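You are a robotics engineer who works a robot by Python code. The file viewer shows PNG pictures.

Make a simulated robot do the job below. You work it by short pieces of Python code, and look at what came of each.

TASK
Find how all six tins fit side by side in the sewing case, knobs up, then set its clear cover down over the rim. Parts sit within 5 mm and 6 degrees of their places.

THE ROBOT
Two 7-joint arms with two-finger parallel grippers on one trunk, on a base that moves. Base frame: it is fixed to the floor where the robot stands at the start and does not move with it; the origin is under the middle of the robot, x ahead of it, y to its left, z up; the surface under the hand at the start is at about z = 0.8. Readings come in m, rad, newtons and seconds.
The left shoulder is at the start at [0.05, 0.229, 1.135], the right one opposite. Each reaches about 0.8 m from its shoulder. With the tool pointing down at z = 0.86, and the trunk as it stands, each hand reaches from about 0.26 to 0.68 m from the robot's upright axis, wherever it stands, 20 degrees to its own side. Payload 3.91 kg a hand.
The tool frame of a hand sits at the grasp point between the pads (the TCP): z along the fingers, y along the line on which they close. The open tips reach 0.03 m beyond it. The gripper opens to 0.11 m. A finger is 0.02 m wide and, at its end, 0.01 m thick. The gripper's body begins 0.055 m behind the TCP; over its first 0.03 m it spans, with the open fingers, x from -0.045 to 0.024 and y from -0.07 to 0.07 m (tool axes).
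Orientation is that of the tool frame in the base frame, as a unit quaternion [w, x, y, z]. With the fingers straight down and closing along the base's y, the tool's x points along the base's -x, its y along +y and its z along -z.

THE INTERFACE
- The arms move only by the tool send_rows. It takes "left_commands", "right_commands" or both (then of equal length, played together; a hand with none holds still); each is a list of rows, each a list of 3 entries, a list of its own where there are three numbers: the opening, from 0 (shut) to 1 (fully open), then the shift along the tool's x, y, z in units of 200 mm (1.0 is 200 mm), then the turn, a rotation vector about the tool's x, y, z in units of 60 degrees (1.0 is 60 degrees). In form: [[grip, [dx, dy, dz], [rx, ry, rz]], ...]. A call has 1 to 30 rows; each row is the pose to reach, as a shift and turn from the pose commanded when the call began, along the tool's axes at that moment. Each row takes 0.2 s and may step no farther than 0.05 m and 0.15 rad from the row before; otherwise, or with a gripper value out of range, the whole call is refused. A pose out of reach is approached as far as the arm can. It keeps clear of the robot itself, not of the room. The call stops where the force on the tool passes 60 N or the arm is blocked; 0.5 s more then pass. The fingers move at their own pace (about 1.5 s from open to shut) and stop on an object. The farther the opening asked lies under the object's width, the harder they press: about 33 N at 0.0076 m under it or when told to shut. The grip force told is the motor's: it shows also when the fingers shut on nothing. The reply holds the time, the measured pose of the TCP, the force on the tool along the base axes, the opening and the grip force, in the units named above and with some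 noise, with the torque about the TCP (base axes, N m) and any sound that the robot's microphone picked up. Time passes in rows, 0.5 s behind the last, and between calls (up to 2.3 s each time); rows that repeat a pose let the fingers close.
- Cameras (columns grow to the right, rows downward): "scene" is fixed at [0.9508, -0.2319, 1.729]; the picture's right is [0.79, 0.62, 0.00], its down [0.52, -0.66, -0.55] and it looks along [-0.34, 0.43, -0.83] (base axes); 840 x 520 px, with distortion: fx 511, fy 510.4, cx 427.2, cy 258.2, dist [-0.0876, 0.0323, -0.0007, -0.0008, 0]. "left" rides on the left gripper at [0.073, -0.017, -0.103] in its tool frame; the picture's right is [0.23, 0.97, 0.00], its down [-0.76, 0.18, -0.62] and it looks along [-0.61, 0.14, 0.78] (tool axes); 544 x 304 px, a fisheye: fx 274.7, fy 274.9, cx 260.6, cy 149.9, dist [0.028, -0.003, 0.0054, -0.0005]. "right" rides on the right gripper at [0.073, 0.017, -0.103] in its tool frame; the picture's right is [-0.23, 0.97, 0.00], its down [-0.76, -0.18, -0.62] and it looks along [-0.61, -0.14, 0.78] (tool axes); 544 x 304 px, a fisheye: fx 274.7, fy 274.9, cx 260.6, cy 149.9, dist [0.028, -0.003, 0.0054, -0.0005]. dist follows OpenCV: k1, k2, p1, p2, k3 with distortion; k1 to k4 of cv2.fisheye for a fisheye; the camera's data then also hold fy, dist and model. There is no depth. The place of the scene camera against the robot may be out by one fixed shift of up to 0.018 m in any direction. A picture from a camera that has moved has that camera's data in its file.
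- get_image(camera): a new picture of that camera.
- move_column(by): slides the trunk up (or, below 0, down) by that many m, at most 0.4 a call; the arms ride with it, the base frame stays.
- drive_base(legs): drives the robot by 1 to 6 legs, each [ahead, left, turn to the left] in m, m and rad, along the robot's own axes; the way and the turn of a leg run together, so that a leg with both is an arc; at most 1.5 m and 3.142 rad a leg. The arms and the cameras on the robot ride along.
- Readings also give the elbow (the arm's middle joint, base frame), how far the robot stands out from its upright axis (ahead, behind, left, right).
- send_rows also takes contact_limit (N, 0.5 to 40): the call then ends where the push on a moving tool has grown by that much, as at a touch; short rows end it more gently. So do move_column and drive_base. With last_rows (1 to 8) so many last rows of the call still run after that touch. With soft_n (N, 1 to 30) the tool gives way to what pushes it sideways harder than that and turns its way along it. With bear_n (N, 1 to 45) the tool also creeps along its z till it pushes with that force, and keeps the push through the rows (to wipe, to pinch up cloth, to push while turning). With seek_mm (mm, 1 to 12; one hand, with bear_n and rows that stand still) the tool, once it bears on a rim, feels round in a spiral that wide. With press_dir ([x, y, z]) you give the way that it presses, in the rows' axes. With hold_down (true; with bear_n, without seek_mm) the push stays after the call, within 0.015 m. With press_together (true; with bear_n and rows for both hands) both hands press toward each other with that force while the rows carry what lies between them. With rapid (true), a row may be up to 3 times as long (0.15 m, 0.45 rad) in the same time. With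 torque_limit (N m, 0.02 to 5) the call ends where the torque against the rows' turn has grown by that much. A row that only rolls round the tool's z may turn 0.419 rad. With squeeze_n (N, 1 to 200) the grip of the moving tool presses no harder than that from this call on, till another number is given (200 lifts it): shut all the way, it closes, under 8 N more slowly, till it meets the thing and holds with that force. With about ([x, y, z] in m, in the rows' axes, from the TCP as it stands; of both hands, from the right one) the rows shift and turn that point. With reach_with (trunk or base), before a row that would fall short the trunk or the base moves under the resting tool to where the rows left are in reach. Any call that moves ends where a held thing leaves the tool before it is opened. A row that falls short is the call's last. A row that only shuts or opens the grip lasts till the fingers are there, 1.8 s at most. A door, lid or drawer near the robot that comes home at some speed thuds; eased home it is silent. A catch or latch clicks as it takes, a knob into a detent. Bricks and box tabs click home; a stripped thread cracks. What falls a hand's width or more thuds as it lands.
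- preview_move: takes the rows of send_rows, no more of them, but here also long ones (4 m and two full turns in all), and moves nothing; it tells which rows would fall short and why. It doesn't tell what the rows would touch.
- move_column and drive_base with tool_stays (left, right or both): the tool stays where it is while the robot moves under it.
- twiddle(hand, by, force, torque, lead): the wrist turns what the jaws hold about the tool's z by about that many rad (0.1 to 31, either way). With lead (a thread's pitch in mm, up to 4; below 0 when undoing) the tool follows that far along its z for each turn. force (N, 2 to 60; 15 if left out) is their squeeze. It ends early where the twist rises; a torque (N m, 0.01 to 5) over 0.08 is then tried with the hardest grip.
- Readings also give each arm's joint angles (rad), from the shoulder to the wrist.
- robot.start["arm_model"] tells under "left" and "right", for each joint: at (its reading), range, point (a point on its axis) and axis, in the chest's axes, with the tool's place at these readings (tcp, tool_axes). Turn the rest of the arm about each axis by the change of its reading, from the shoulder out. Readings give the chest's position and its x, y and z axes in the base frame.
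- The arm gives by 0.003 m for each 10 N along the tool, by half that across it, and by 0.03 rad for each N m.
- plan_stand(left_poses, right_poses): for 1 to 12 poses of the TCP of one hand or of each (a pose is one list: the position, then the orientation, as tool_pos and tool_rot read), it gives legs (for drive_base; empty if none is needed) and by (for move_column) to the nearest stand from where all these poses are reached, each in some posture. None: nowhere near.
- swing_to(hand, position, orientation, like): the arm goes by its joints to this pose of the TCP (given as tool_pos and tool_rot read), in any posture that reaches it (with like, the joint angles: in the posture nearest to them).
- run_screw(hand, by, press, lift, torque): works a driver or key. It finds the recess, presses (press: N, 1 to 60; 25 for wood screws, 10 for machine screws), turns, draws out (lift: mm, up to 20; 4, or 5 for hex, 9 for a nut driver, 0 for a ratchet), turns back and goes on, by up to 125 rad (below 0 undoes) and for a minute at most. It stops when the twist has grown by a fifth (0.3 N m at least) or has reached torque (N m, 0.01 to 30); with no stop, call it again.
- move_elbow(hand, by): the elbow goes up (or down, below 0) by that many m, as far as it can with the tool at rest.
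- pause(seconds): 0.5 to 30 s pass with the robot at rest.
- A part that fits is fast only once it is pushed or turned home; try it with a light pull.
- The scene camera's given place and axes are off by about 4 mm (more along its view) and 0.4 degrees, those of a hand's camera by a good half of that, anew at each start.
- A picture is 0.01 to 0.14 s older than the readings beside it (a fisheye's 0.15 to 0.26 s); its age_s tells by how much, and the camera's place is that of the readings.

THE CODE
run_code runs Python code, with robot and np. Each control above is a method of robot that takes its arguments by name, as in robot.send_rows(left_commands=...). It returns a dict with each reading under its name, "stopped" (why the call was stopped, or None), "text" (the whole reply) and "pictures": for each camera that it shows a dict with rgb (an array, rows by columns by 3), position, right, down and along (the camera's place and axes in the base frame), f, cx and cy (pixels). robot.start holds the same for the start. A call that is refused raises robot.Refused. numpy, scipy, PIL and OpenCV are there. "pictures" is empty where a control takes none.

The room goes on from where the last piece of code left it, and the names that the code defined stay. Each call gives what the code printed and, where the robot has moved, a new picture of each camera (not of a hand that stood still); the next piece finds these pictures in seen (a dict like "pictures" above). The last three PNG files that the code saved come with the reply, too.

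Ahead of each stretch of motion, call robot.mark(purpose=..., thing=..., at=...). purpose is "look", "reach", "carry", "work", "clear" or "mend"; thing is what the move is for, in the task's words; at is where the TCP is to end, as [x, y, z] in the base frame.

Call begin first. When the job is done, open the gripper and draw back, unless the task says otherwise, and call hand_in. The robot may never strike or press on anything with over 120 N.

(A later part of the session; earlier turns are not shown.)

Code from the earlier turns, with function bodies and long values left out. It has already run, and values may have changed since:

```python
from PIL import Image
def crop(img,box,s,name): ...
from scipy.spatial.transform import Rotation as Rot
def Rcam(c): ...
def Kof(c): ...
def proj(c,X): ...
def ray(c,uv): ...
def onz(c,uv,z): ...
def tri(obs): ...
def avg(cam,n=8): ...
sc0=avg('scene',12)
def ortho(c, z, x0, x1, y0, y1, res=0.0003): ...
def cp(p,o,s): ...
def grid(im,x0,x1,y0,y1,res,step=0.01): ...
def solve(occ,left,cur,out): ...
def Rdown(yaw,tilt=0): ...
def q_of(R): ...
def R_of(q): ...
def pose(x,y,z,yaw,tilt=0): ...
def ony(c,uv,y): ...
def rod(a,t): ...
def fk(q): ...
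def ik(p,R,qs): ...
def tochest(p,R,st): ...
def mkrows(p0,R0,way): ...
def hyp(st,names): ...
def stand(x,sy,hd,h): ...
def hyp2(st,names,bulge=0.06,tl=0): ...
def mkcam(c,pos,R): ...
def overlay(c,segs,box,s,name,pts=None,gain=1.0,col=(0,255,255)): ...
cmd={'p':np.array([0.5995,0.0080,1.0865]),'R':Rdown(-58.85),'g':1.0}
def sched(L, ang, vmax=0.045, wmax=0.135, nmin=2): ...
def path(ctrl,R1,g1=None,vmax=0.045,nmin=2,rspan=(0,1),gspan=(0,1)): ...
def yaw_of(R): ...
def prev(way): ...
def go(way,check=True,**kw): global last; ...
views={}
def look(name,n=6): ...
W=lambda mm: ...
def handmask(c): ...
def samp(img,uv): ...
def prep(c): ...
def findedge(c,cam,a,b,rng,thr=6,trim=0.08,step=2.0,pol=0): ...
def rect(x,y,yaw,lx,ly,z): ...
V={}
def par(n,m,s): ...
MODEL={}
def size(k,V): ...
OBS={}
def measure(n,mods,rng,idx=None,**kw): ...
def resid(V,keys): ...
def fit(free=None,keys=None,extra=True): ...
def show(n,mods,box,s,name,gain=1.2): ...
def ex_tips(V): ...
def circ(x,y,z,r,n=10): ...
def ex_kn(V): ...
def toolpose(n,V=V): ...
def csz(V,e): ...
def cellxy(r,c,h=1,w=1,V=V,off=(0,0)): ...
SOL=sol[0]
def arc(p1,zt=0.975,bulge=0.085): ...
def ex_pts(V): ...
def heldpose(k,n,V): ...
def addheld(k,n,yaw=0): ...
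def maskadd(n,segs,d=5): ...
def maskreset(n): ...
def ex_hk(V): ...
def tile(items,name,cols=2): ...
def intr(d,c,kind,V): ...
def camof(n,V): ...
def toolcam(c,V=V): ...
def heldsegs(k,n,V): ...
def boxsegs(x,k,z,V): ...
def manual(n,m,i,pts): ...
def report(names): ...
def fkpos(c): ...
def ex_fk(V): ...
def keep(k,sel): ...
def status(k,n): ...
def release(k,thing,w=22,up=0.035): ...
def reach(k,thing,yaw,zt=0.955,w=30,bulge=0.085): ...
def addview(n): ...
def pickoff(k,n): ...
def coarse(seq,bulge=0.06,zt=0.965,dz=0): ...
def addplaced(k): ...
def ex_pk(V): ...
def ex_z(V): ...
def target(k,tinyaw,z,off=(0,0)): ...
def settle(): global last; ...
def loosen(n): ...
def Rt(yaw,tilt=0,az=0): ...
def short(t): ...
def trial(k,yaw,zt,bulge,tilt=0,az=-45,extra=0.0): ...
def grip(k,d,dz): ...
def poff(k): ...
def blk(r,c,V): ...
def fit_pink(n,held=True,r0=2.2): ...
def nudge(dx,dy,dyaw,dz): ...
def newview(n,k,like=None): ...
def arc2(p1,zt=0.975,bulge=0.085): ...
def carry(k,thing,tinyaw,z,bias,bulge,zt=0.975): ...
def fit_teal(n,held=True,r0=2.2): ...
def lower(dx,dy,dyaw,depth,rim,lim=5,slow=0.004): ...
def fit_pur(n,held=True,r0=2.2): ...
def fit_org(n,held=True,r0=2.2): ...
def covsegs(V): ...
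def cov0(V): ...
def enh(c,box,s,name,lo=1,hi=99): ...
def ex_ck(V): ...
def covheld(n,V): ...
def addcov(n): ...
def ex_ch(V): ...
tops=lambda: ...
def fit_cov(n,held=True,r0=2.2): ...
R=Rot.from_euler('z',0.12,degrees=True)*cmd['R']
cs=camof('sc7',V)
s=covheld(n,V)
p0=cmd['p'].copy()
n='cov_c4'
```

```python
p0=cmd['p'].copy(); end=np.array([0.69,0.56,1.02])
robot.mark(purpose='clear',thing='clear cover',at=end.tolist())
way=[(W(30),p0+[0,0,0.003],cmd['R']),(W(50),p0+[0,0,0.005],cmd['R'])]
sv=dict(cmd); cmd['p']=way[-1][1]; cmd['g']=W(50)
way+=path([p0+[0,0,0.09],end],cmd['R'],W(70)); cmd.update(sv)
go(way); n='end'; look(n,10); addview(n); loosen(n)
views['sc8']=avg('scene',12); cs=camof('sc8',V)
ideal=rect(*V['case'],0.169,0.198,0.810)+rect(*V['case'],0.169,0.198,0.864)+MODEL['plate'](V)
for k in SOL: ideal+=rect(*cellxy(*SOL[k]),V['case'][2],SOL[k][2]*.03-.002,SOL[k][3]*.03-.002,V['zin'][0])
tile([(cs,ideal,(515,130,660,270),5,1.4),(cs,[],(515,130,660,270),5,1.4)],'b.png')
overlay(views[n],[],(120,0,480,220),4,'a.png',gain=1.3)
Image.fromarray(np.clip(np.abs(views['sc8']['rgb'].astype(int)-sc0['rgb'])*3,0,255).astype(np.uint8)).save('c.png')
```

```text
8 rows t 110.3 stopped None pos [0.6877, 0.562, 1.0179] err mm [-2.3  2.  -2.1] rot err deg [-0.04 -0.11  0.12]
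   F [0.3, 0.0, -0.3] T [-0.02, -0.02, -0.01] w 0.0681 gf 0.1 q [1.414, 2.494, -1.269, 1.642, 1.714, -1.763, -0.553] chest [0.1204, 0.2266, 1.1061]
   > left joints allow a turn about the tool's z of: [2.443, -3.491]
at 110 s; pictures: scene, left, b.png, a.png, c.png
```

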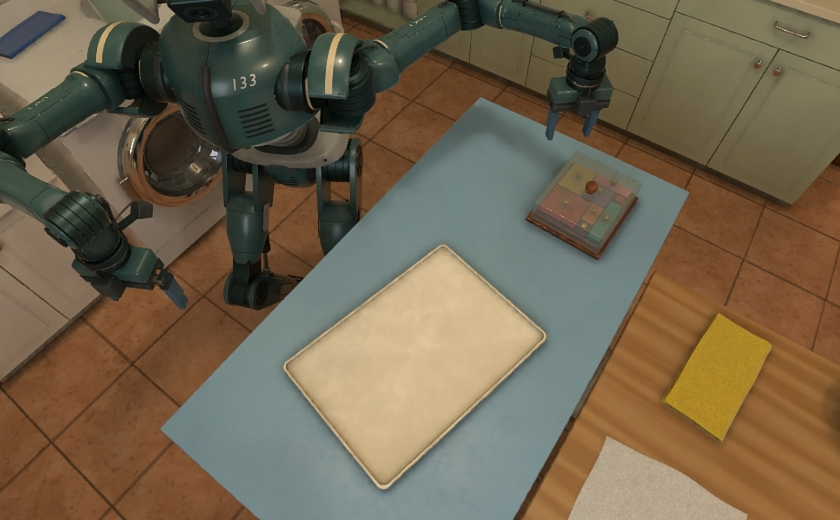

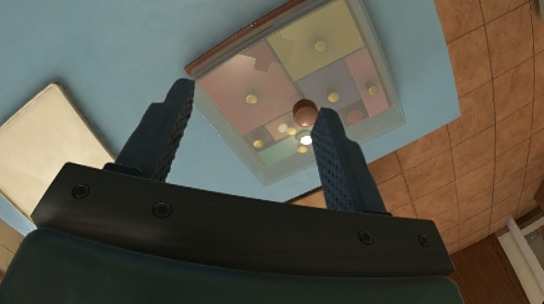

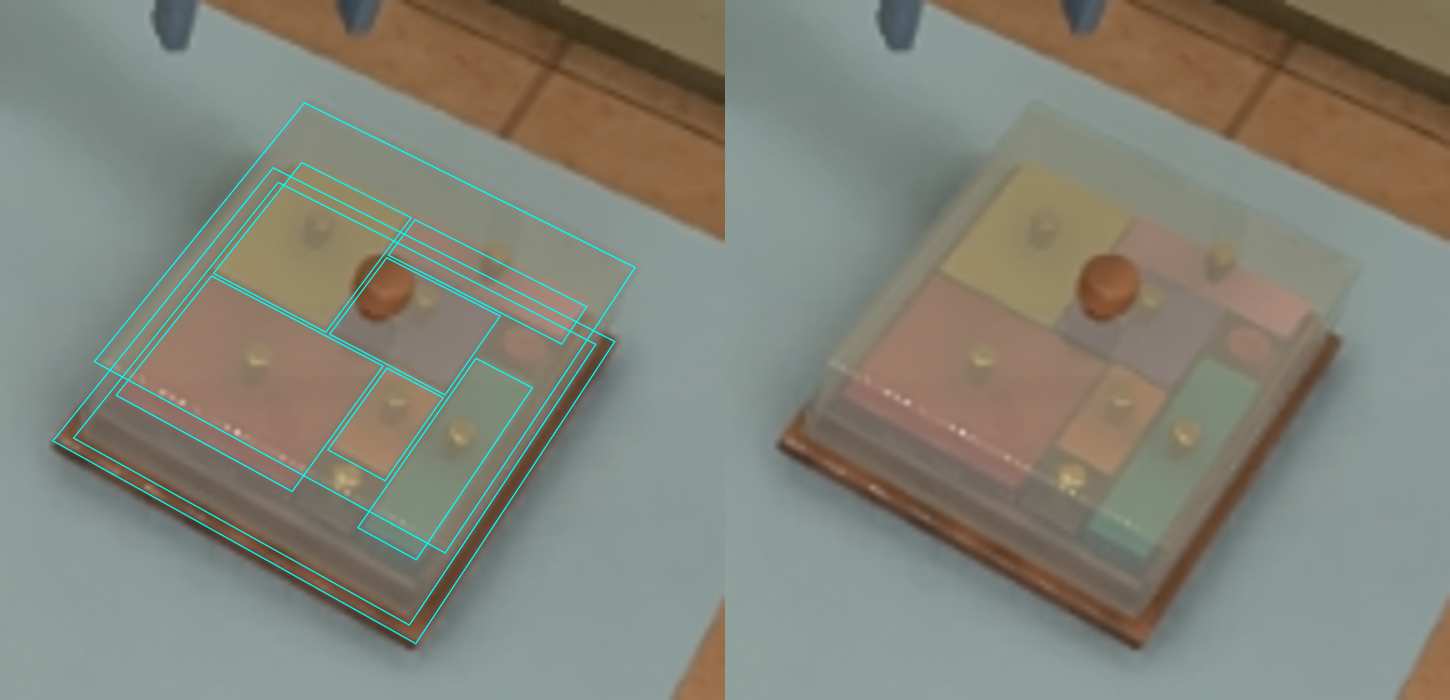

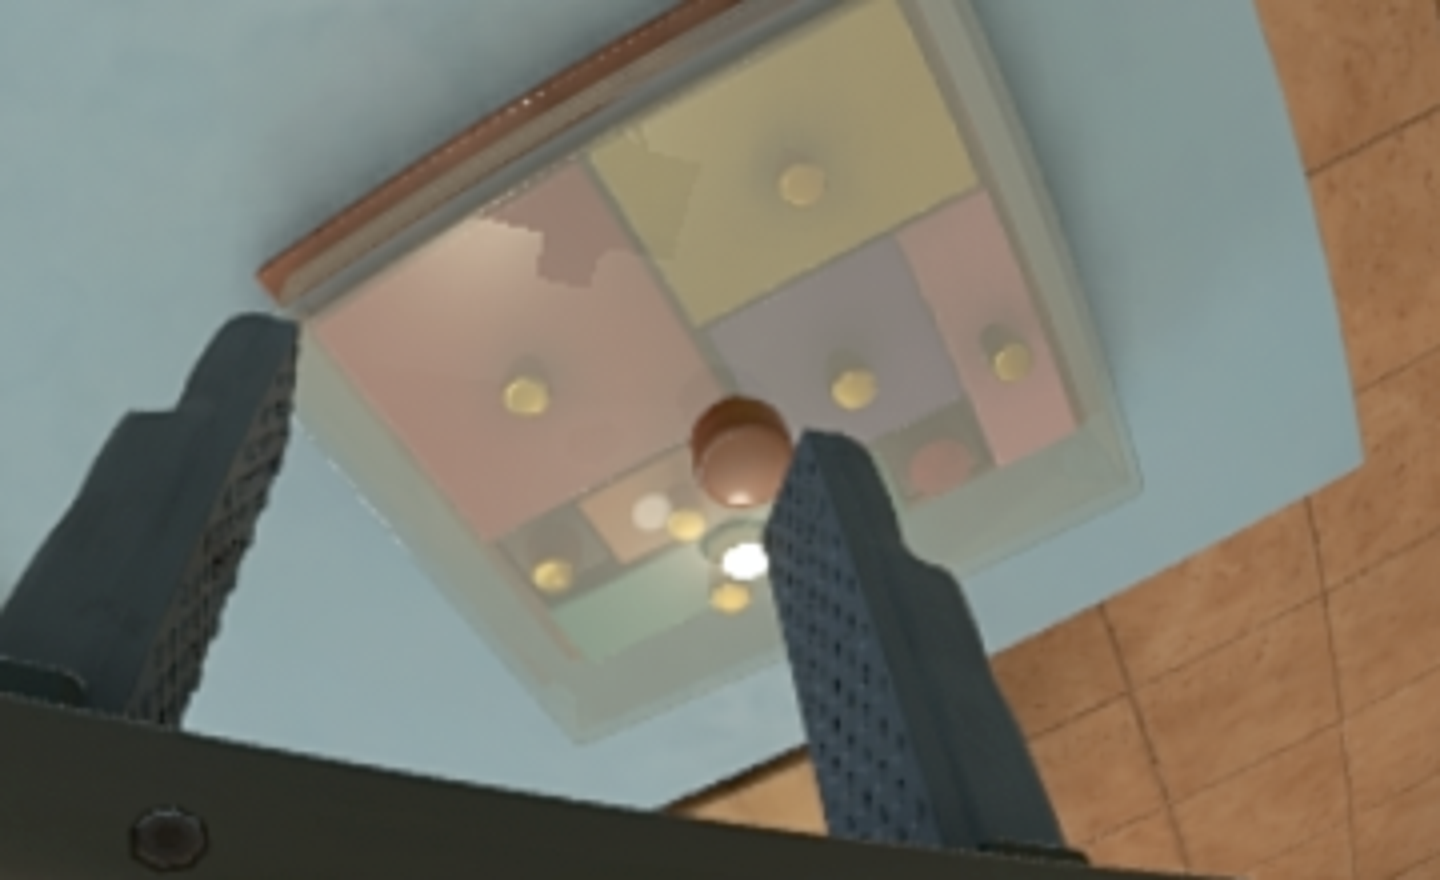

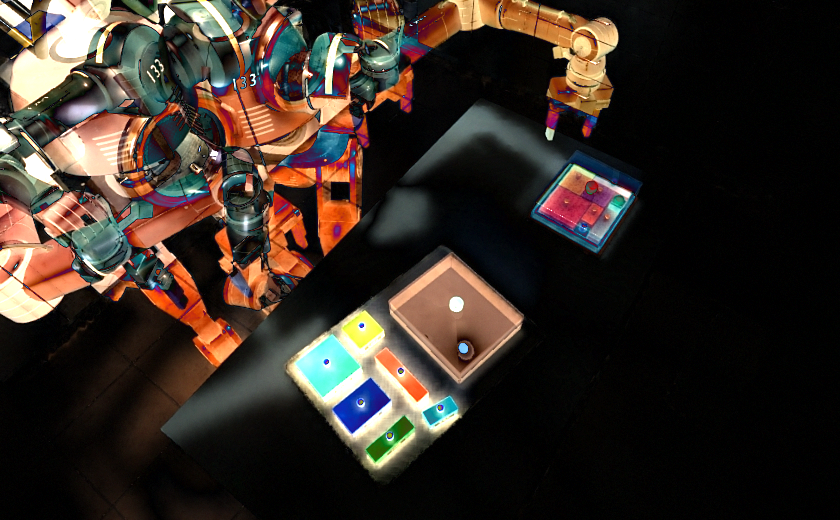

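Request:
hand_in()

```text
Handed in.
```

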